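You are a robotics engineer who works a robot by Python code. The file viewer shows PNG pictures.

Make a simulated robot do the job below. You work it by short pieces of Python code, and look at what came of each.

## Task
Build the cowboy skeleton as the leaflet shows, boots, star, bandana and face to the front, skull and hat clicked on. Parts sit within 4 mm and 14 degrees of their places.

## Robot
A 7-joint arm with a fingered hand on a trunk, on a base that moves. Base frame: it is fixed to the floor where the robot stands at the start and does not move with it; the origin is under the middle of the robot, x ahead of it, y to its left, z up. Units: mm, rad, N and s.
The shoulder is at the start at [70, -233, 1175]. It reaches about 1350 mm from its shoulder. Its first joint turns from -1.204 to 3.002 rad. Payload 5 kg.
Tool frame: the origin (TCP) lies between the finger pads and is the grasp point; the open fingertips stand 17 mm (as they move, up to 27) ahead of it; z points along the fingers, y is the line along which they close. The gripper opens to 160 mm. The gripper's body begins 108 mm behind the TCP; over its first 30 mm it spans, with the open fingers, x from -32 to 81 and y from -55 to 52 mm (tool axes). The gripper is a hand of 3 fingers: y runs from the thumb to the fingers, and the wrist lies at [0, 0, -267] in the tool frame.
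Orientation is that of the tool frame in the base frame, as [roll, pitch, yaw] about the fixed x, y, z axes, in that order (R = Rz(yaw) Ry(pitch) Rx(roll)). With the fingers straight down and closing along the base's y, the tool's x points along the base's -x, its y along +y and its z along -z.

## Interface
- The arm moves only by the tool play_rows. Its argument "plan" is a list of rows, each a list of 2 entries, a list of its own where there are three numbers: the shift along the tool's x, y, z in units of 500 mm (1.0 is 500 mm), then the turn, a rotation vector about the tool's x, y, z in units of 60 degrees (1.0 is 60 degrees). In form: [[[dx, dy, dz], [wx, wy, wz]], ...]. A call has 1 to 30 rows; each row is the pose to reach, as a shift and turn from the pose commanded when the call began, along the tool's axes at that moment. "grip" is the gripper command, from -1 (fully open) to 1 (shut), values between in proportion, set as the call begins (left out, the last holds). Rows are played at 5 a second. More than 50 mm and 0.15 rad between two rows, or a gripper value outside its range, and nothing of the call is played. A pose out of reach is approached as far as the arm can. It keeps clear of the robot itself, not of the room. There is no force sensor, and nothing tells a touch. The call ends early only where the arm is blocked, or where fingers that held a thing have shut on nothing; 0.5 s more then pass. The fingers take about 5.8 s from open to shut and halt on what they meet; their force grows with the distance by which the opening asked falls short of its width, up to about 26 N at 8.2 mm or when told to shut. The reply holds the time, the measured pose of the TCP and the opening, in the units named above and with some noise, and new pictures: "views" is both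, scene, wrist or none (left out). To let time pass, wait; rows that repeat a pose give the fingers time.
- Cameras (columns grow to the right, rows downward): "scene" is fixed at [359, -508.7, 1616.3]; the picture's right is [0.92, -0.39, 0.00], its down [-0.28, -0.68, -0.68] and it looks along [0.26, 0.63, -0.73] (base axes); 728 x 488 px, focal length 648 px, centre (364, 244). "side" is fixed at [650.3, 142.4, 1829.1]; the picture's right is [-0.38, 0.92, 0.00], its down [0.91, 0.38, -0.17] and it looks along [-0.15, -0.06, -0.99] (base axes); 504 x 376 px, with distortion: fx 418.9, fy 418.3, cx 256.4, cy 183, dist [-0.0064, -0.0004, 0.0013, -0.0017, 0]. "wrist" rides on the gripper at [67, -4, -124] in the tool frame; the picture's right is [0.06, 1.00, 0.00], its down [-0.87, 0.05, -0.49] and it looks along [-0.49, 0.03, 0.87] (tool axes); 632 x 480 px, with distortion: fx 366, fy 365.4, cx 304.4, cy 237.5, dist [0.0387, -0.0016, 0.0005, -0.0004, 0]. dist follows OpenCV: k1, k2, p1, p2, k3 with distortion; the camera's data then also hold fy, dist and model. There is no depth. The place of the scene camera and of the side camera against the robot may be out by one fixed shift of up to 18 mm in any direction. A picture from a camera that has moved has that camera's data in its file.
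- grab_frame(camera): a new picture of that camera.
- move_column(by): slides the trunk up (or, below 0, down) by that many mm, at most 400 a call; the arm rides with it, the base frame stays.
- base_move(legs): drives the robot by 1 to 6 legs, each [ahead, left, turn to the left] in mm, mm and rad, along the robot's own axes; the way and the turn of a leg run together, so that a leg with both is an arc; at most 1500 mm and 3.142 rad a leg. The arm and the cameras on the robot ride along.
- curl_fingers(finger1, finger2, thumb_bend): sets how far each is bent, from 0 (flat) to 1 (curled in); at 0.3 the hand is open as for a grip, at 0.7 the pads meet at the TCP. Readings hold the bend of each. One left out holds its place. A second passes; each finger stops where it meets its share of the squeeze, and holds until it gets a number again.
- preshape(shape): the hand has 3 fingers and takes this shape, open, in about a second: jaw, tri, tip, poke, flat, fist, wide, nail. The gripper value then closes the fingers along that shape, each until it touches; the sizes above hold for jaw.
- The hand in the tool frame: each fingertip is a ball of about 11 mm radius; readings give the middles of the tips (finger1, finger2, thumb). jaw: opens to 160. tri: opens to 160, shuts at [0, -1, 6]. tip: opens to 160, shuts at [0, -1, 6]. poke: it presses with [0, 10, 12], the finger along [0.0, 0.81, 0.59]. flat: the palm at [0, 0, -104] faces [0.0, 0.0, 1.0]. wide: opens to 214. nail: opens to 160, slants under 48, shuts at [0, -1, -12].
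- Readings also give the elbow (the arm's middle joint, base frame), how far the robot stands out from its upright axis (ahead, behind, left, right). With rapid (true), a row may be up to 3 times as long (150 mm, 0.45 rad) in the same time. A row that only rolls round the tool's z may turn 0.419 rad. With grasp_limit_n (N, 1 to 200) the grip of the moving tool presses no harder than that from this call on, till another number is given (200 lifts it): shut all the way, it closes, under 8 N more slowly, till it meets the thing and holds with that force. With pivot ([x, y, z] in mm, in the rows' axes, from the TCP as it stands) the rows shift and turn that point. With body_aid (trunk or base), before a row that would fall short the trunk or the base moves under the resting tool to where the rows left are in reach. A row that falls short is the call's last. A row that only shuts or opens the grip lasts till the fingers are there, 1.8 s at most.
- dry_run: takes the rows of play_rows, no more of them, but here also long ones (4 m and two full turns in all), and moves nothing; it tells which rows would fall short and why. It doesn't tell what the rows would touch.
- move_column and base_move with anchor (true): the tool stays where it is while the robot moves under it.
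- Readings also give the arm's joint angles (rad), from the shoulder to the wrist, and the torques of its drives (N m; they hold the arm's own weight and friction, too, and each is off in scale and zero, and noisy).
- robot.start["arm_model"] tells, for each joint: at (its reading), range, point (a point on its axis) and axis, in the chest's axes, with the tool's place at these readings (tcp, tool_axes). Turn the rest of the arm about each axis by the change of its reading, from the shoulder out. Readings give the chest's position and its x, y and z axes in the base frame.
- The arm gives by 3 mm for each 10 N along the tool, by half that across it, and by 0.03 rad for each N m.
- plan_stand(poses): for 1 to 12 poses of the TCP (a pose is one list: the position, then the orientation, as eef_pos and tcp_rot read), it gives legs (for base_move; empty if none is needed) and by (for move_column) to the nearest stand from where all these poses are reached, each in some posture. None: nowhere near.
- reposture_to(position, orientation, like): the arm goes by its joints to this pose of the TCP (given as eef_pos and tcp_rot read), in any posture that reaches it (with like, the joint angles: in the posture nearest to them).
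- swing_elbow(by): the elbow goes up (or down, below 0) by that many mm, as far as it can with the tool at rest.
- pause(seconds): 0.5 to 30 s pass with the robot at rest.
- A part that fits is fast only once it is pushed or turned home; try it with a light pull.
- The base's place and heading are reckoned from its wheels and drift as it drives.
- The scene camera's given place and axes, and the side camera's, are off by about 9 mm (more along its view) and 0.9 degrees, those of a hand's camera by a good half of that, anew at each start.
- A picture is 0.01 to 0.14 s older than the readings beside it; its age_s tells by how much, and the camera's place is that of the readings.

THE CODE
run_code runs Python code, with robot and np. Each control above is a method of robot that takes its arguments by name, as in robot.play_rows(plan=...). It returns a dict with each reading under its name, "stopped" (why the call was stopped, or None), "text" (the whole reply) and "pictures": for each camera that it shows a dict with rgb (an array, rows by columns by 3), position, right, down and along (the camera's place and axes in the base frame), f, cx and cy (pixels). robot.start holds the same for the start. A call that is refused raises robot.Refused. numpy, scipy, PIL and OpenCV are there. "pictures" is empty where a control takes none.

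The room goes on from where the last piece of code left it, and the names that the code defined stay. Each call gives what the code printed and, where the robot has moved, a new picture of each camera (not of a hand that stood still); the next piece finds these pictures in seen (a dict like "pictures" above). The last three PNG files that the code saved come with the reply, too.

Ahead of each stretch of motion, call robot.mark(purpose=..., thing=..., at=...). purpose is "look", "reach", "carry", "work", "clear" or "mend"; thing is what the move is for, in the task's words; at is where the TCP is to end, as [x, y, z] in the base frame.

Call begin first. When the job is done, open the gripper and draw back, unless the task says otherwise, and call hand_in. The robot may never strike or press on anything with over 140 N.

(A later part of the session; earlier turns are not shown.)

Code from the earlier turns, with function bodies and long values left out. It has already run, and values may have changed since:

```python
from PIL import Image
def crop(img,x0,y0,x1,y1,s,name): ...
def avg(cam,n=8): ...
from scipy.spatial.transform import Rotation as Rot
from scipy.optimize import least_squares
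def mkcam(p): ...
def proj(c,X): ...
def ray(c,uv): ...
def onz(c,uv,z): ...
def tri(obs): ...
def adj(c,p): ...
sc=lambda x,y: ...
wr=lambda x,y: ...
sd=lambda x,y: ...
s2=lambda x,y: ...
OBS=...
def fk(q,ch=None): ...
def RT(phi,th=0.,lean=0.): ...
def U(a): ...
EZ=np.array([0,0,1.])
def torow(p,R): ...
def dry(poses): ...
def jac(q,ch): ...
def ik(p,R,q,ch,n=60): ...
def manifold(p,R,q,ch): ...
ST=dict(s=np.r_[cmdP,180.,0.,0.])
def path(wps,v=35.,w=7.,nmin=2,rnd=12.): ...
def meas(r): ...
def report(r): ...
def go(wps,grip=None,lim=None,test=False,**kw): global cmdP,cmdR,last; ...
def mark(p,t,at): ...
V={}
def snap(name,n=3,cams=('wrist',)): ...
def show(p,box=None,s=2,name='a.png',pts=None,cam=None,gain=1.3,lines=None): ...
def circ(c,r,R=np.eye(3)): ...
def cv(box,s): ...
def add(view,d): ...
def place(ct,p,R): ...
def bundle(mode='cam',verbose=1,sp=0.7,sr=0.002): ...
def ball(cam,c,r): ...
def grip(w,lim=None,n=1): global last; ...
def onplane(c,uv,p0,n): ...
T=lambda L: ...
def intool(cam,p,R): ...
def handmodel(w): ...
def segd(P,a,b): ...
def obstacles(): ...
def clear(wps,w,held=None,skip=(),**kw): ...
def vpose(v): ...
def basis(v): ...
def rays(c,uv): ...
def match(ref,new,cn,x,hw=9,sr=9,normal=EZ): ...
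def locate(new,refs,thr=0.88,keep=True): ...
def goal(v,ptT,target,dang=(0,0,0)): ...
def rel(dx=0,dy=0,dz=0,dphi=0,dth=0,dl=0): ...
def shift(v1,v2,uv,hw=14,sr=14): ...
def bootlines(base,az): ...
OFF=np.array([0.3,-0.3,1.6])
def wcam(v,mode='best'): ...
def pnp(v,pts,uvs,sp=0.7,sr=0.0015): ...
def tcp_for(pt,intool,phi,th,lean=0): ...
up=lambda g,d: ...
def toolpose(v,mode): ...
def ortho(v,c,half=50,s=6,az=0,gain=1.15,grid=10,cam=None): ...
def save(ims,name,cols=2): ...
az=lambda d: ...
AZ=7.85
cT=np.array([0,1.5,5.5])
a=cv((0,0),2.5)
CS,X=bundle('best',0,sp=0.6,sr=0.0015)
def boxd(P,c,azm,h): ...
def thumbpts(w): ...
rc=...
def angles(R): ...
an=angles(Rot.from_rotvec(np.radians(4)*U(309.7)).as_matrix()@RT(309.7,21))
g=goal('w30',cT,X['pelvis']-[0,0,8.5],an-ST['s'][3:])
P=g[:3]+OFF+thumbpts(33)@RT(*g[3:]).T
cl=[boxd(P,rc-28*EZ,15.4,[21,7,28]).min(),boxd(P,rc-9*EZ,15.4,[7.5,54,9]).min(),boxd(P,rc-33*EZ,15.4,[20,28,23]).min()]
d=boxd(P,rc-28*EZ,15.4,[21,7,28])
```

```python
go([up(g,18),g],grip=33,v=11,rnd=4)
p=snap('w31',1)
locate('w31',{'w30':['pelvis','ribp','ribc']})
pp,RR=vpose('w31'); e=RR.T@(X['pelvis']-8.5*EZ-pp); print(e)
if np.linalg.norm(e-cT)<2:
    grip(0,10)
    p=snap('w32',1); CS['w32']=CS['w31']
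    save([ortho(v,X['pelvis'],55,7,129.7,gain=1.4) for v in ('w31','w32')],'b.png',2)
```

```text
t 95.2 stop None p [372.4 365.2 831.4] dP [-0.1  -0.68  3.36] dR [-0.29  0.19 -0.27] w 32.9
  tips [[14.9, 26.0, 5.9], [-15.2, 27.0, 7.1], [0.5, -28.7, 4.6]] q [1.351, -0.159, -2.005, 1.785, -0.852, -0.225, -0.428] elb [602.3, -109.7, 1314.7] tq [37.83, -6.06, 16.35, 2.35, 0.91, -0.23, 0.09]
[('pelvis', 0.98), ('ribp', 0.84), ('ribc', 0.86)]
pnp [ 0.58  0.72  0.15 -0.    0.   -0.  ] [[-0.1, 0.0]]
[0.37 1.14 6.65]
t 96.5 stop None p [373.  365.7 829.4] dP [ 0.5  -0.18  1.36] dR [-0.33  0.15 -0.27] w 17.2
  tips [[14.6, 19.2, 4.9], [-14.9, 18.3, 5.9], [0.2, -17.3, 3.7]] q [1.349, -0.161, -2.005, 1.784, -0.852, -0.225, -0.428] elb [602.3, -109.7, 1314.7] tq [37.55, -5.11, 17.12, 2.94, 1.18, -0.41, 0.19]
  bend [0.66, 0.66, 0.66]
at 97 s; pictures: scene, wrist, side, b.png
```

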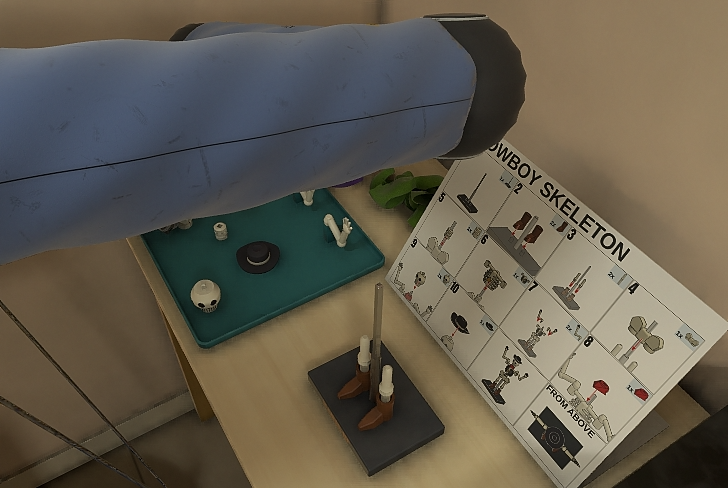

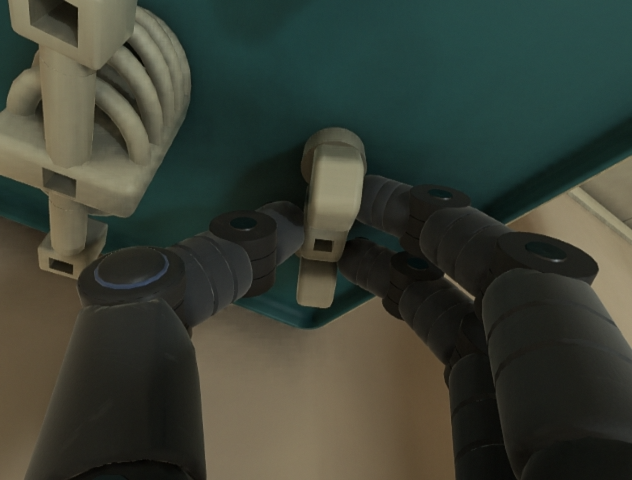

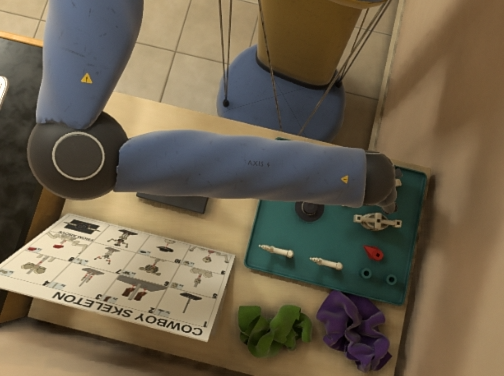

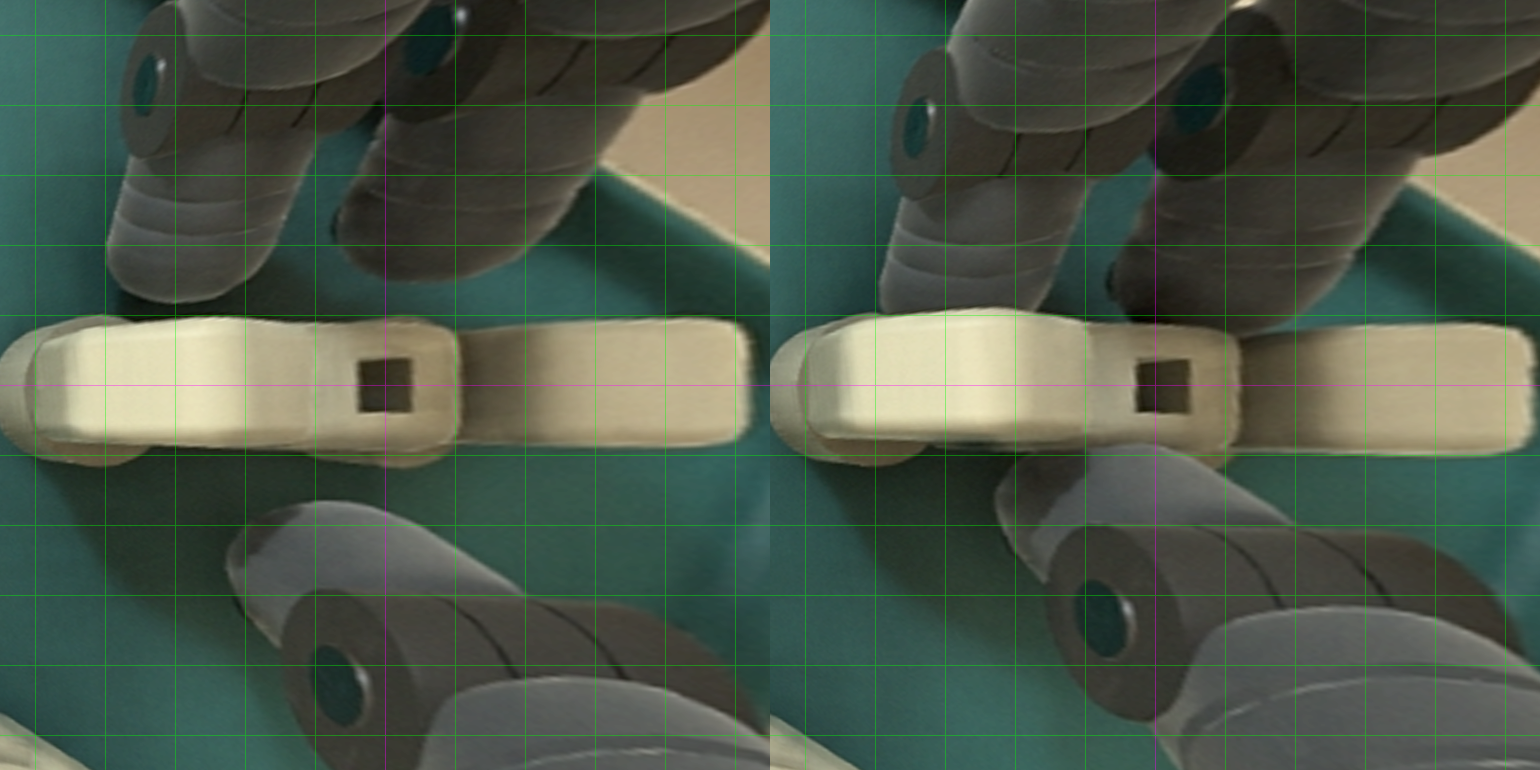

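```python
locate('w32',{'w31':['ribp','ribc']},keep=False)
def frame(azm): return np.stack([U(azm),U(azm+90),EZ],1)
pp,RR=vpose('w31'); oT=RR.T@(X['pelvis']-pp); oR=RR.T@frame(129.7)
def want(oT,oR,pos,azm,v=None):
    Rt=frame(azm)@oR.T
    if v is None:
        an=angles(Rt); return tcp_for(pos,oT,*an)
    p,R=vpose(v); s=V[v]['state']; an=angles(Rt@R.T@RT(*s[3:])); return goal(v,oT,pos,an-s[3:])
h=want(oT,RR.T@frame(127.9),X['rod']+[0,0,46]+20*U(180+AZ),90+AZ); print(h)
wps=[rel(-4,-3,70),np.r_[490,20,1110,h[3:]+[4,0,0]],h]
clear(wps,17,v=30,rnd=15)
mark('carry','pelvis',X['step']+[0,0,22])
go(wps,v=30,rnd=15)
p=snap('w33',2,cams=('wrist','scene','side'))
def rodlines(z0=926,z1=1060,hw=3.4):
    return [[np.r_[X['step'][:2],z]+hw*1.414*U(AZ+45+90*k) for z in (z0,z1)] for k in range(4)]
show(p,(180,60,440,320),5,cam=wcam('w33'),lines=rodlines(),gain=1.3)
show(V['w33_D'],(100,100,230,225),9,'b.png',gain=1.3)
```

```text
[('ribp', 0.82), ('ribc', 0.96)]
pnp [-0.02  0.1   0.15 -0.   -0.    0.  ] [[-0.0, 0.0]]
[ 533.74 -105.85 1106.02  280.79   20.86    3.93]
{'rod': (np.float64(22.3), 0.99, [0.0, -20.0, 5.0])}
t 102.6 stop None p [ 533.9 -106.2 1107.1] dP [ 0.16 -0.35  1.08] dR [-0.15 -0.14 -0.19] w 15.5
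  tips [[14.8, 18.8, 5.8], [-15.9, 17.6, 6.3], [-0.2, -19.4, 5.2]] q [1.785, 0.88, -1.855, 2.384, -1.026, 0.03, -0.251] elb [447.9, -641.7, 1522.6] tq [33.79, -5.7, 15.83, -0.13, 1.41, -0.08, 0.12]
at 103 s; pictures: scene, wrist, side, a.png, b.png
```

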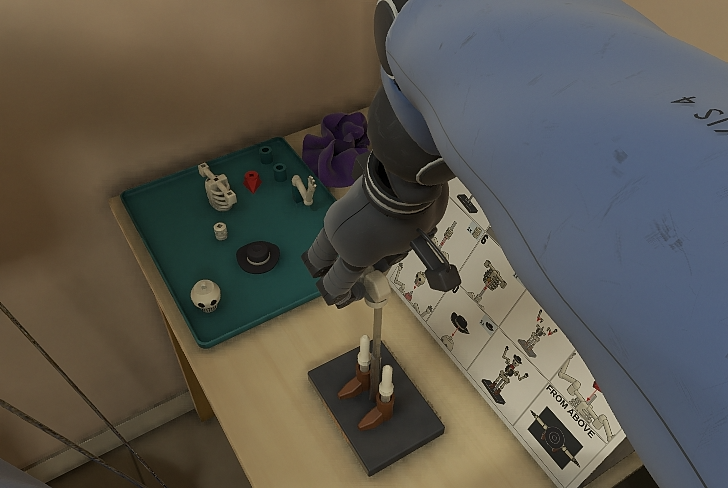

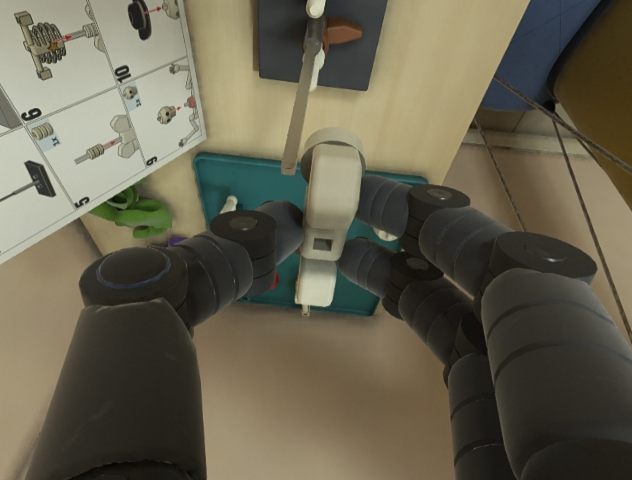

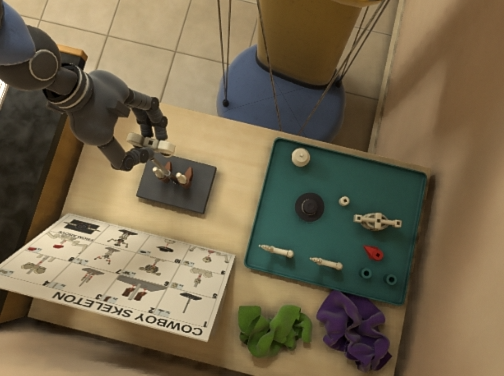

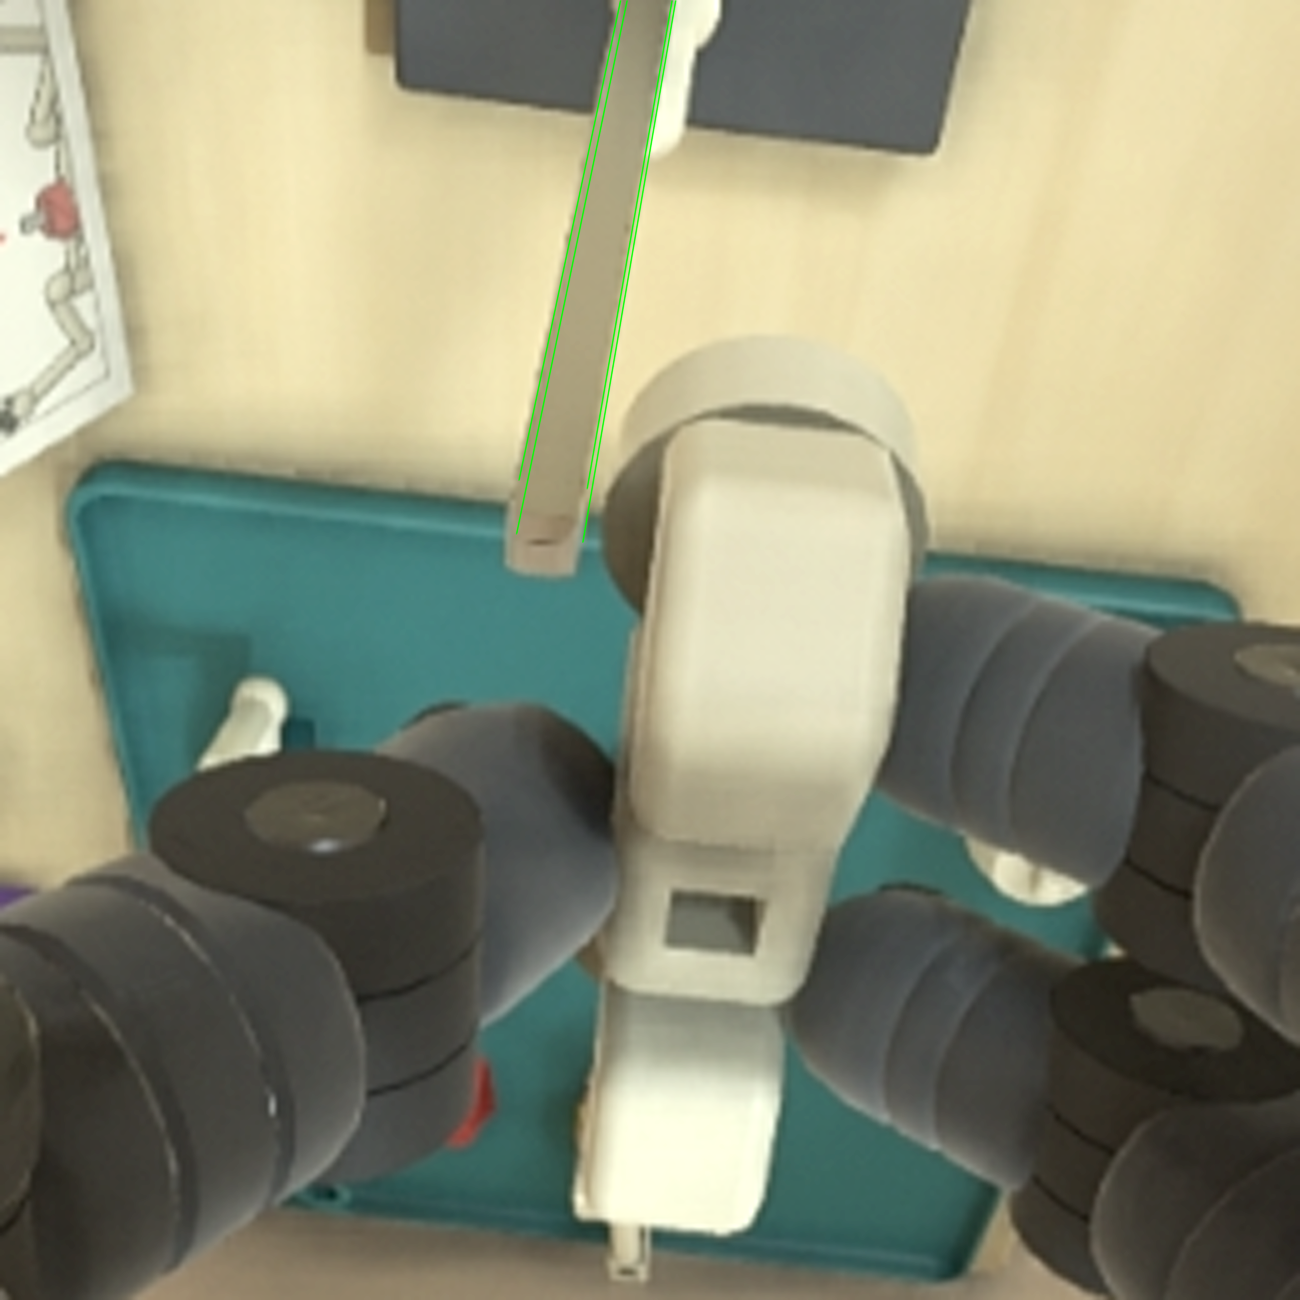

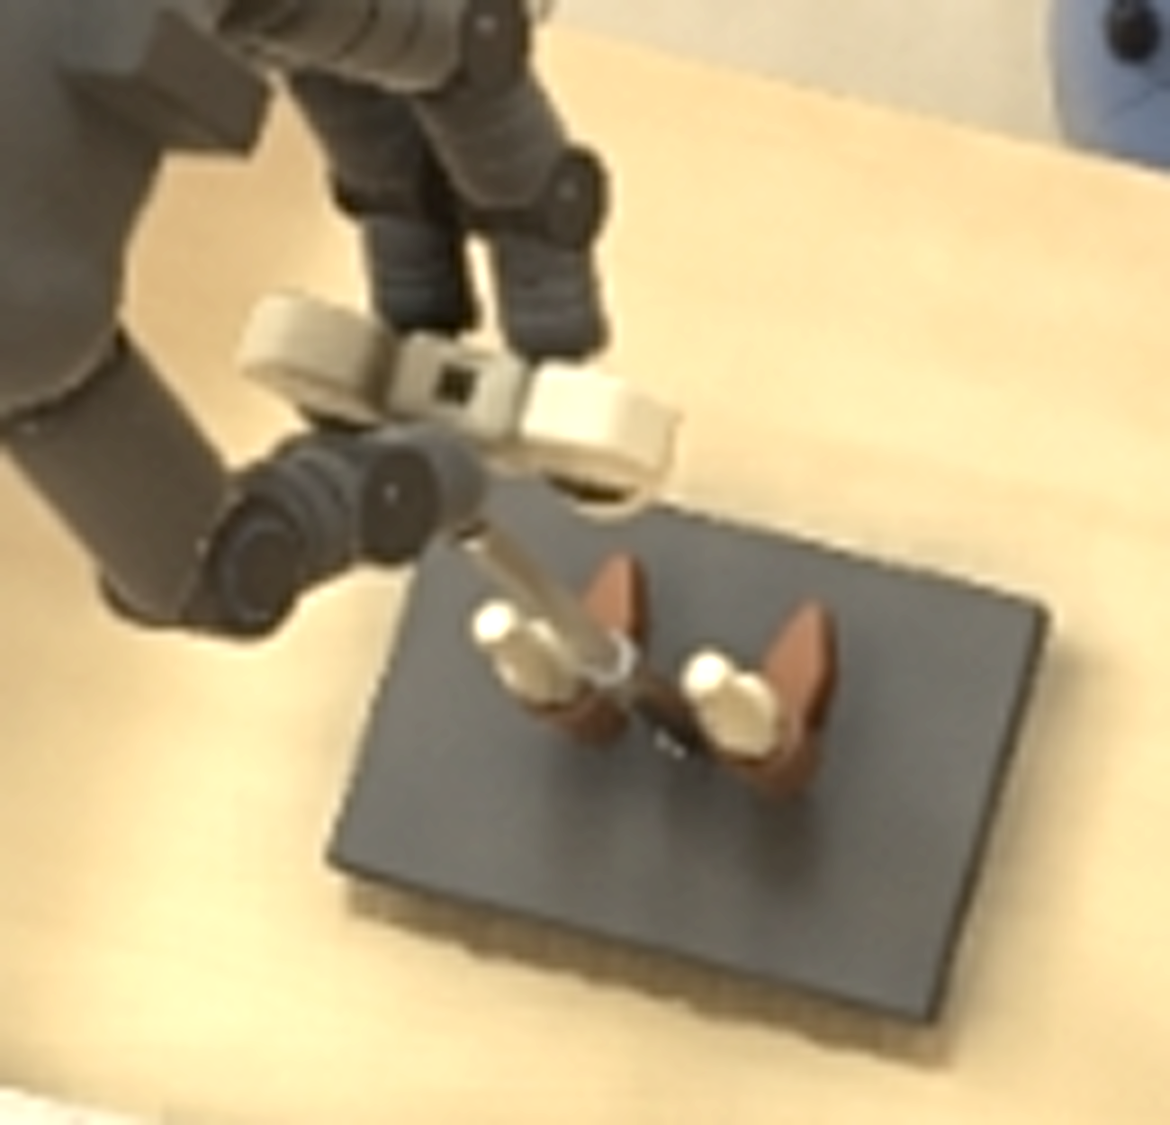

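```python
show(V['w31'],(275,115,385,320),7,'a.png',gain=1.5)
show(V['w33'],(275,115,385,320),7,'b.png',gain=1.2)
A=np.array(Image.open('a.png'));B=np.array(Image.open('b.png')); save([A,B],'a.png')
show(V['w33'],(250,0,390,100),10,'b.png',gain=1.2)
show(V['w33'],(272,150,308,186),30,'c.png',gain=1.4)
```

```text
at 103 s; pictures: a.png, b.png, c.png
```

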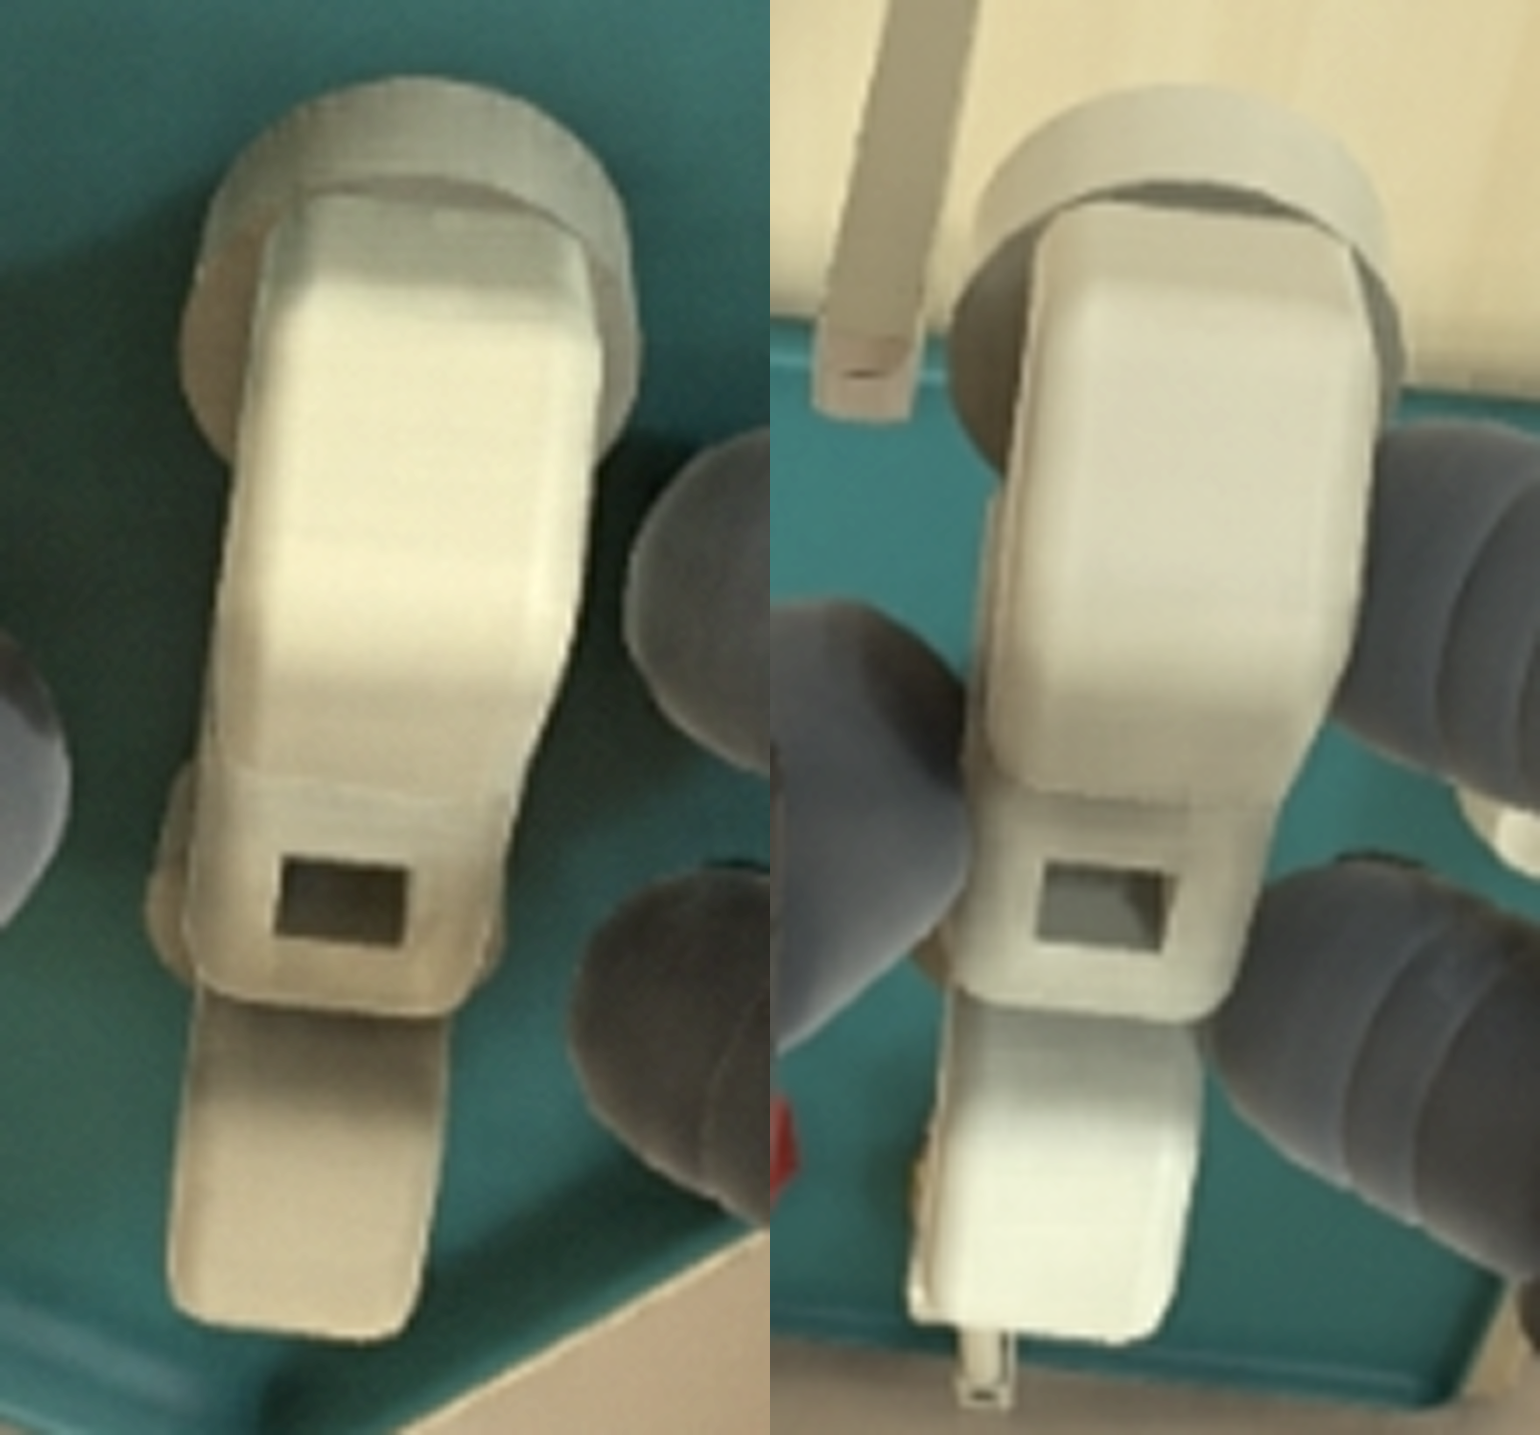

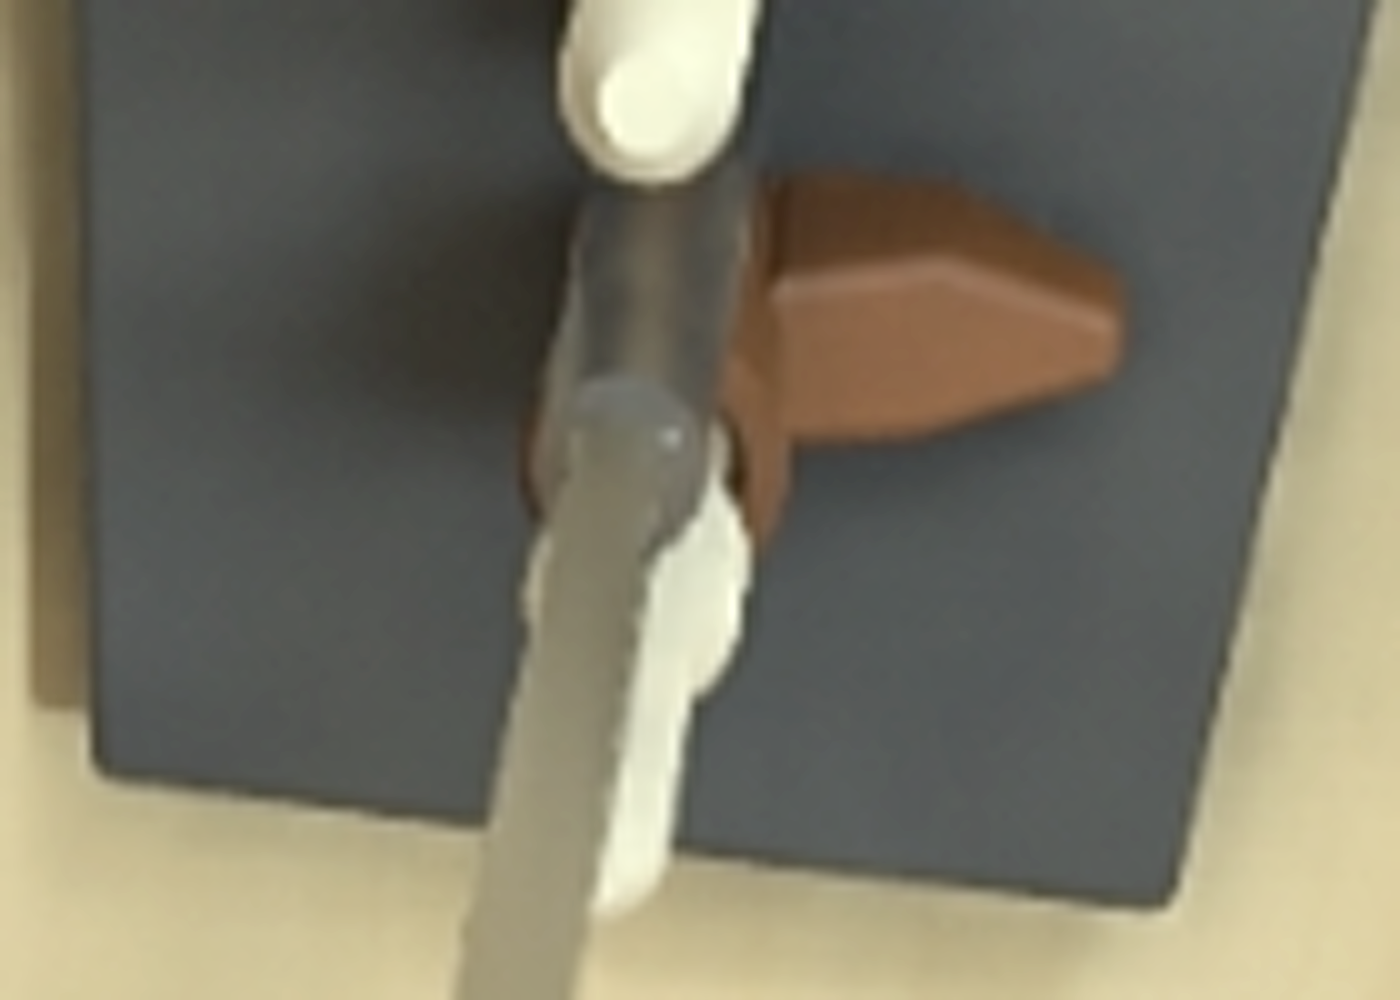

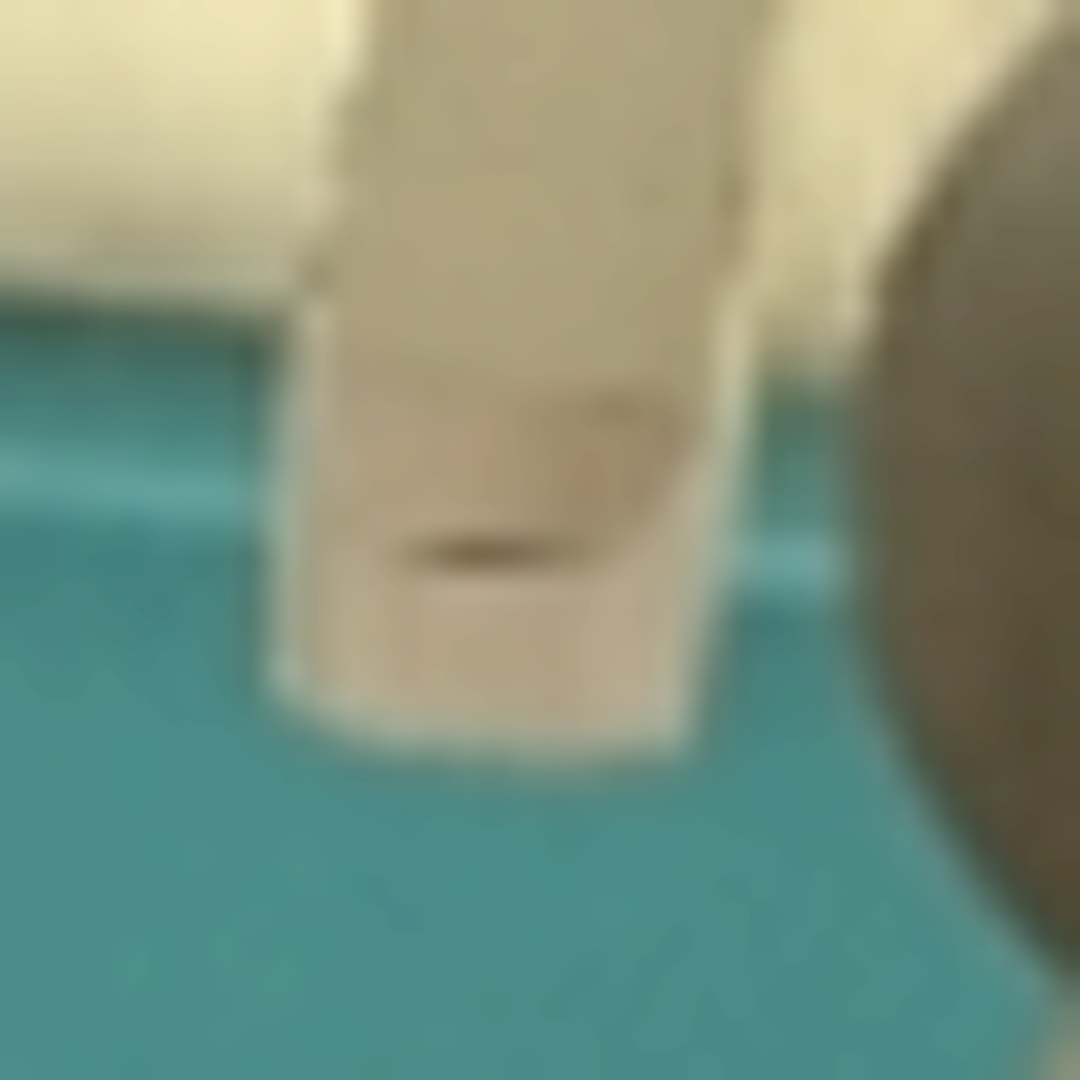

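```python
b=cv((250,0),10)
add('w33',dict(rod=cv((272,150),30)(478,655),legR=b(638,108),step=b(622,466),c2=b(93,775),c1=b(1175,911),ribp=cv((180,60),5)(629,1272),hp33=cv((275,115),7)(335,906)))
add('D',dict(hp33=cv((100,100),9)(457,384)))
CS,X=bundle('best',0,sp=0.6,sr=0.0015); print(X['rod'],X['step'],X['hp33'],X['legR'],vpose('w33')[0]-ST['s'][:3])
def refit(oT,oR,pts,duv,sp=1.0,sr=0.04):
    pts=np.array(pts,float); uv=proj(CS['T'],oT+pts@oR.T)+np.array(duv,float); sig=np.r_[[sp]*3,[sr]*3]
    f=lambda e:(oT+e[:3],oR@Rot.from_rotvec(e[3:]).as_matrix())
    def res(e):
        t,R=f(e); return np.r_[e/sig,np.nan_to_num((proj(CS['T'],t+pts@R.T)-uv).ravel())/0.3]
    s=least_squares(res,np.zeros(6),x_scale=sig); print('refit',s.x*[1,1,1,57.3,57.3,57.3],(res(s.x)[6:]*.3).round(1)); return f(s.x)
pp,RR=vpose('w31'); oT=RR.T@(X['pelvis']-pp); oR=RR.T@frame(129.7)
oT,oR=refit(oT,oR,[(0,0,0),(-30,0,-24),(32,0,10),(-40,0,1),(-30,0,10)],np.array([(-7,4),(-1.5,9),(-12,1),(6,np.nan),(7,np.nan)])/7)
def where(v,oT,oR):
    pp,RR=vpose(v); R=RR@oR; print('obj',pp+RR@oT,'az',round(az(R[:,0]),2),'up',np.degrees(R[:2,2])); return pp+RR@oT
where('w33',oT,oR)
g=want(oT,oR,X['rod']+[0,0,30],90+AZ,'w33'); print(g,g-ST['s'])
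```

```text
best cost 54.36112239728094
[ 552.97 -100.82 1065.21] [ 552.99 -102.03  926.67] [ 532.54 -102.17 1107.42] [ 557.14 -127.92  935.18] [-0.14 -0.68  0.96]
refit [-0.61 -0.3   0.46 -0.65  0.09 -1.04] [ 0.1  0.1 -0.1 -0.1 -0.   0.   0.2  0.  -0.2  0. ]
obj [ 532.73 -103.85 1108.87] az 98.4 up [-0.81  0.12]
[ 553.93 -102.82 1092.34  279.95   21.13    3.11] [ 20.19   3.03 -13.68  -0.84   0.27  -0.82]
at 103 s; pictures: none, as the robot has not moved
```

```python
ROD=onplane(CS['w33'],OBS['rod']['w33'],X['step'],U(90+AZ)); print(ROD)
g=want(oT,oR,ROD+[0,0,30],90+AZ,'w33')
go([up(g,6),g],v=8,rnd=2)
snap('w34',1,cams=('wrist','side'))
locate('w34',{'w33':['c1','c2','step']}); e=where('w34',oT,oR)-ROD; print(e)
go([rel(-e[0],-e[1],-3),rel(-e[0],-e[1],-14)],v=3,rnd=0)
p=snap('w35',1,cams=('wrist','side'))
locate('w35',{'w33':['c1','c2','step']}); print(where('w35',oT,oR)-ROD, shift('w33','w35',(323,244),hw=13))
show(V['w35'],(255,95,405,320),5,'a.png',gain=1.2)
show(V['w35_D'],(100,100,230,225),8,'b.png',gain=1.3)
```

```text
[ 553.03 -102.03 1066.77]
t 104.1 stop None p [ 552.3 -103.7 1095.9] dP [-1.69  0.33  2.01] dR [ 0.08 -0.39 -0.14] w 15.5
  tips [[14.8, 18.8, 5.8], [-15.9, 17.6, 6.3], [-0.2, -19.4, 5.2]] q [1.761, 0.869, -1.855, 2.332, -1.018, 0.038, -0.284] elb [455.8, -638.8, 1515.6] tq [34.58, -4.94, 16.36, -0.42, 1.51, -0.01, 0.18]
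[('c1', 1.0), ('c2', 0.99), ('step', 0.87)]
pnp [-0.44 -0.1  -0.02 -0.01  0.03  0.01] [[0.1, -0.0], [0.1, 0.0]]
obj [ 552.06 -101.36 1097.61] az 97.93 up [-0.21 -0.22]
[-0.97  0.66 30.85]
t 105.9 stop None p [ 552.6 -103.3 1081.8] dP [-2.36  1.39  1.91] dR [ 0.11 -0.22 -0.14] w 15.4
  tips [[14.8, 18.8, 5.8], [-15.6, 18.2, 6.4], [-0.2, -19.4, 5.2]] q [1.745, 0.864, -1.878, 2.321, -1.0, 0.016, -0.302] elb [456.7, -639.0, 1509.1] tq [35.0, -3.77, 16.58, 0.03, 1.57, -0.2, 0.06]
[('c1', 1.0), ('c2', 1.0), ('step', 0.87)]
pnp [ 0.   -0.44 -0.13 -0.03 -0.    0.  ] [[0.1, -0.1], [-0.1, -0.1]]
obj [ 553.4  -102.03 1083.37] az 97.93 up [-0.08 -0.22]
[ 0.37 -0.   16.61] (array([-0.25,  0.  ]), 1.0)
at 106 s; pictures: scene, wrist, side, a.png, b.png
```

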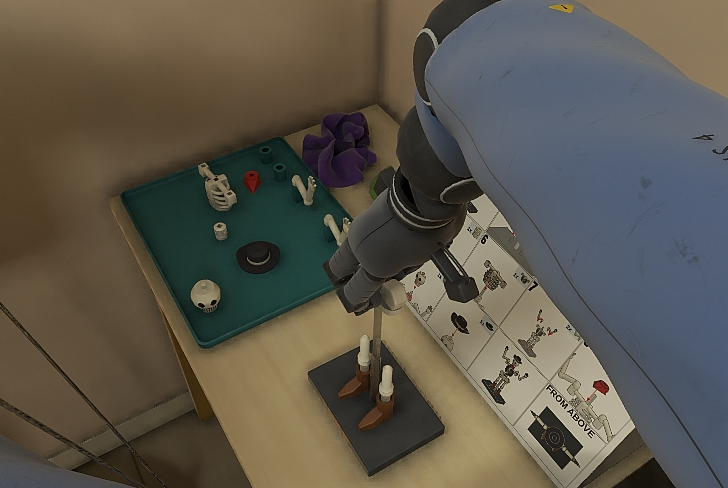

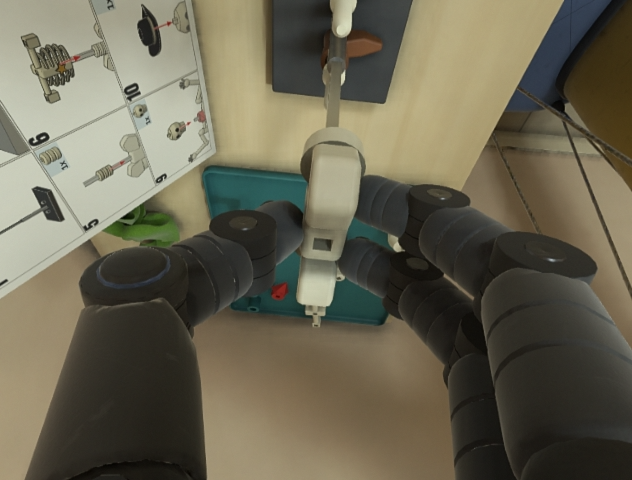

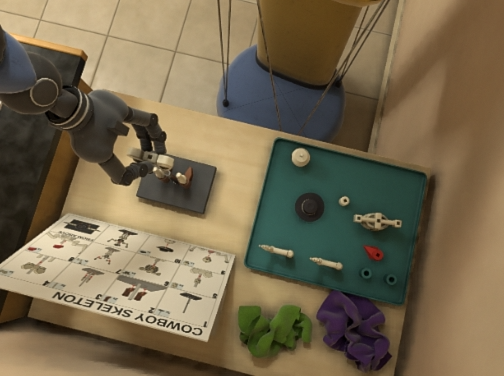

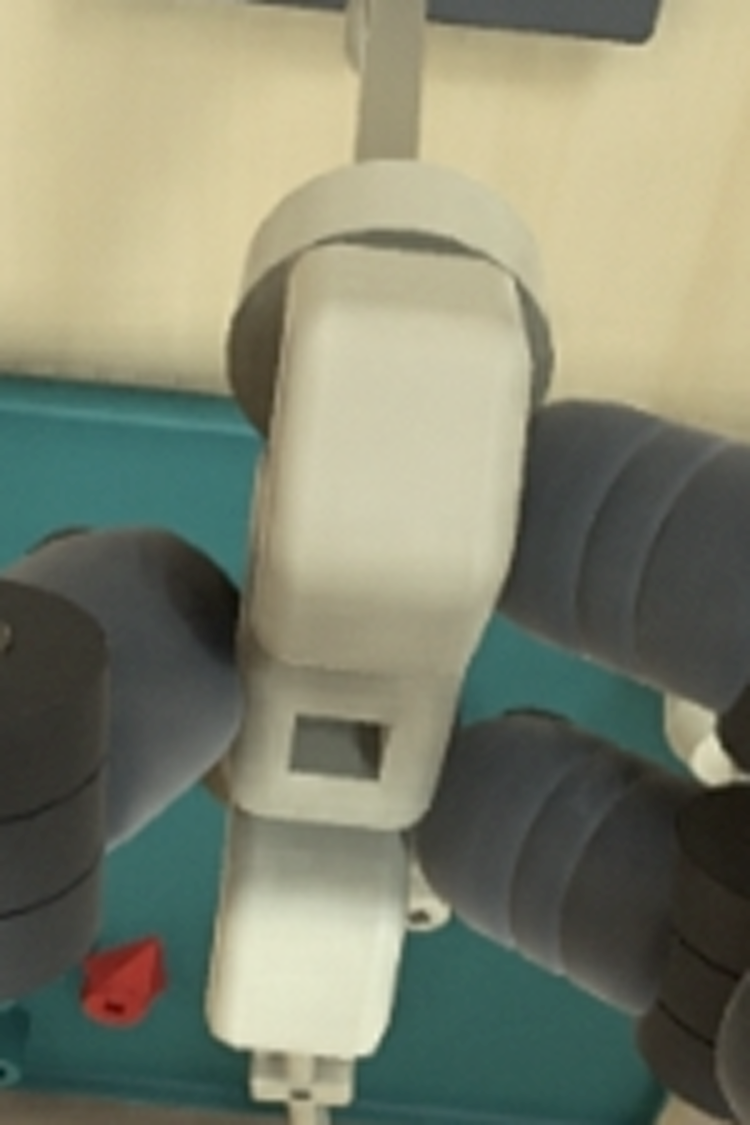

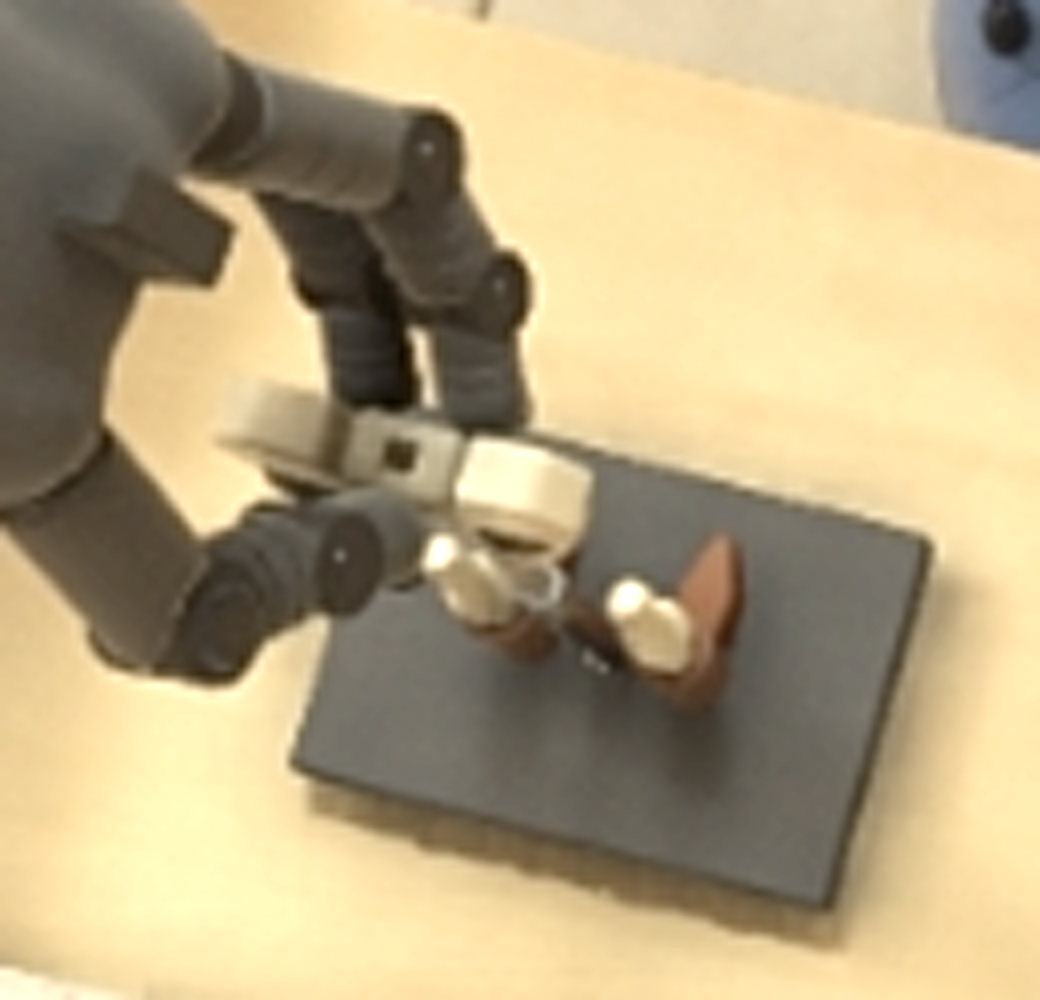

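```python
go([rel(-0.3,0,-35)],v=7)
p=snap('w36',1); sh=shift('w35','w36',(334,150),hw=13); 
locate('w36',{'w35':['c1','c2','step']}); e=where('w36',oT,oR)-ROD; print(e,sh)
show(V['w36'],(255,95,405,320),5,'a.png',gain=1.2)
if abs(e[2]+18.4)<1.2 and np.abs(sh[0]).max()<2.5:
    go([rel(-e[0]*.7,-e[1]*.7,-80)],v=12)
    p=snap('w37',1,cams=('wrist','side')); sh=shift('w35','w37',(334,150),hw=13)
    locate('w37',{'w36':['c1','c2']}); e=where('w37',oT,oR)-X['step']; print(e,sh)
    show(V['w37'],(255,95,405,320),5,'c.png',gain=1.2)
    show(V['w37_D'],(100,100,230,225),8,'b.png',gain=1.3)
```

```text
t 108.0 stop None p [ 553.3 -103.8 1047.6] dP [-1.36  0.89  2.71] dR [ 0.11 -0.22 -0.14] w 15.2
  tips [[15.3, 20.1, 5.9], [-15.9, 17.4, 6.9], [0.0, -17.8, 4.8]] q [1.684, 0.859, -1.895, 2.3, -0.977, -0.038, -0.344] elb [462.5, -634.8, 1486.1] tq [35.34, -3.36, 16.82, 0.81, 1.47, -0.14, 0.21]
[('c1', 1.0), ('c2', 0.99), ('step', 0.94)]
pnp [ 0.04 -0.87 -0.54 -0.02  0.    0.02] [[-0.0, -0.1], [0.1, 0.2], [-0.0, -0.2]]
obj [ 553.42 -102.45 1048.26] az 97.94 up [-0.07 -0.23]
[  0.39  -0.42 -18.51] (array([ 1.5 , -0.25]), 0.99)
t 110.3 stop None p [ 554.3 -104.6  966.6] dP [-0.09 -0.2   1.71] dR [ 0.11 -0.22 -0.14] w 15.2
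  tips [[15.3, 20.1, 5.9], [-15.9, 17.4, 6.9], [0.0, -17.8, 4.8]] q [1.553, 0.84, -1.944, 2.231, -0.902, -0.148, -0.452] elb [470.4, -629.0, 1437.1] tq [36.33, -0.12, 16.37, 4.64, 1.69, -0.01, 0.05]
[('c1', 0.71), ('c2', 0.99)]
pnp [-0.2  -0.02 -0.04 -0.    0.01  0.  ] [[0.1, -0.0]]
obj [ 553.38 -101.95  968.33] az 97.93 up [-0.07 -0.25]
[ 0.39  0.08 41.66] (array([1.5, 0. ]), 0.99)
at 110 s; pictures: scene, wrist, side, a.png, c.png, b.png
```

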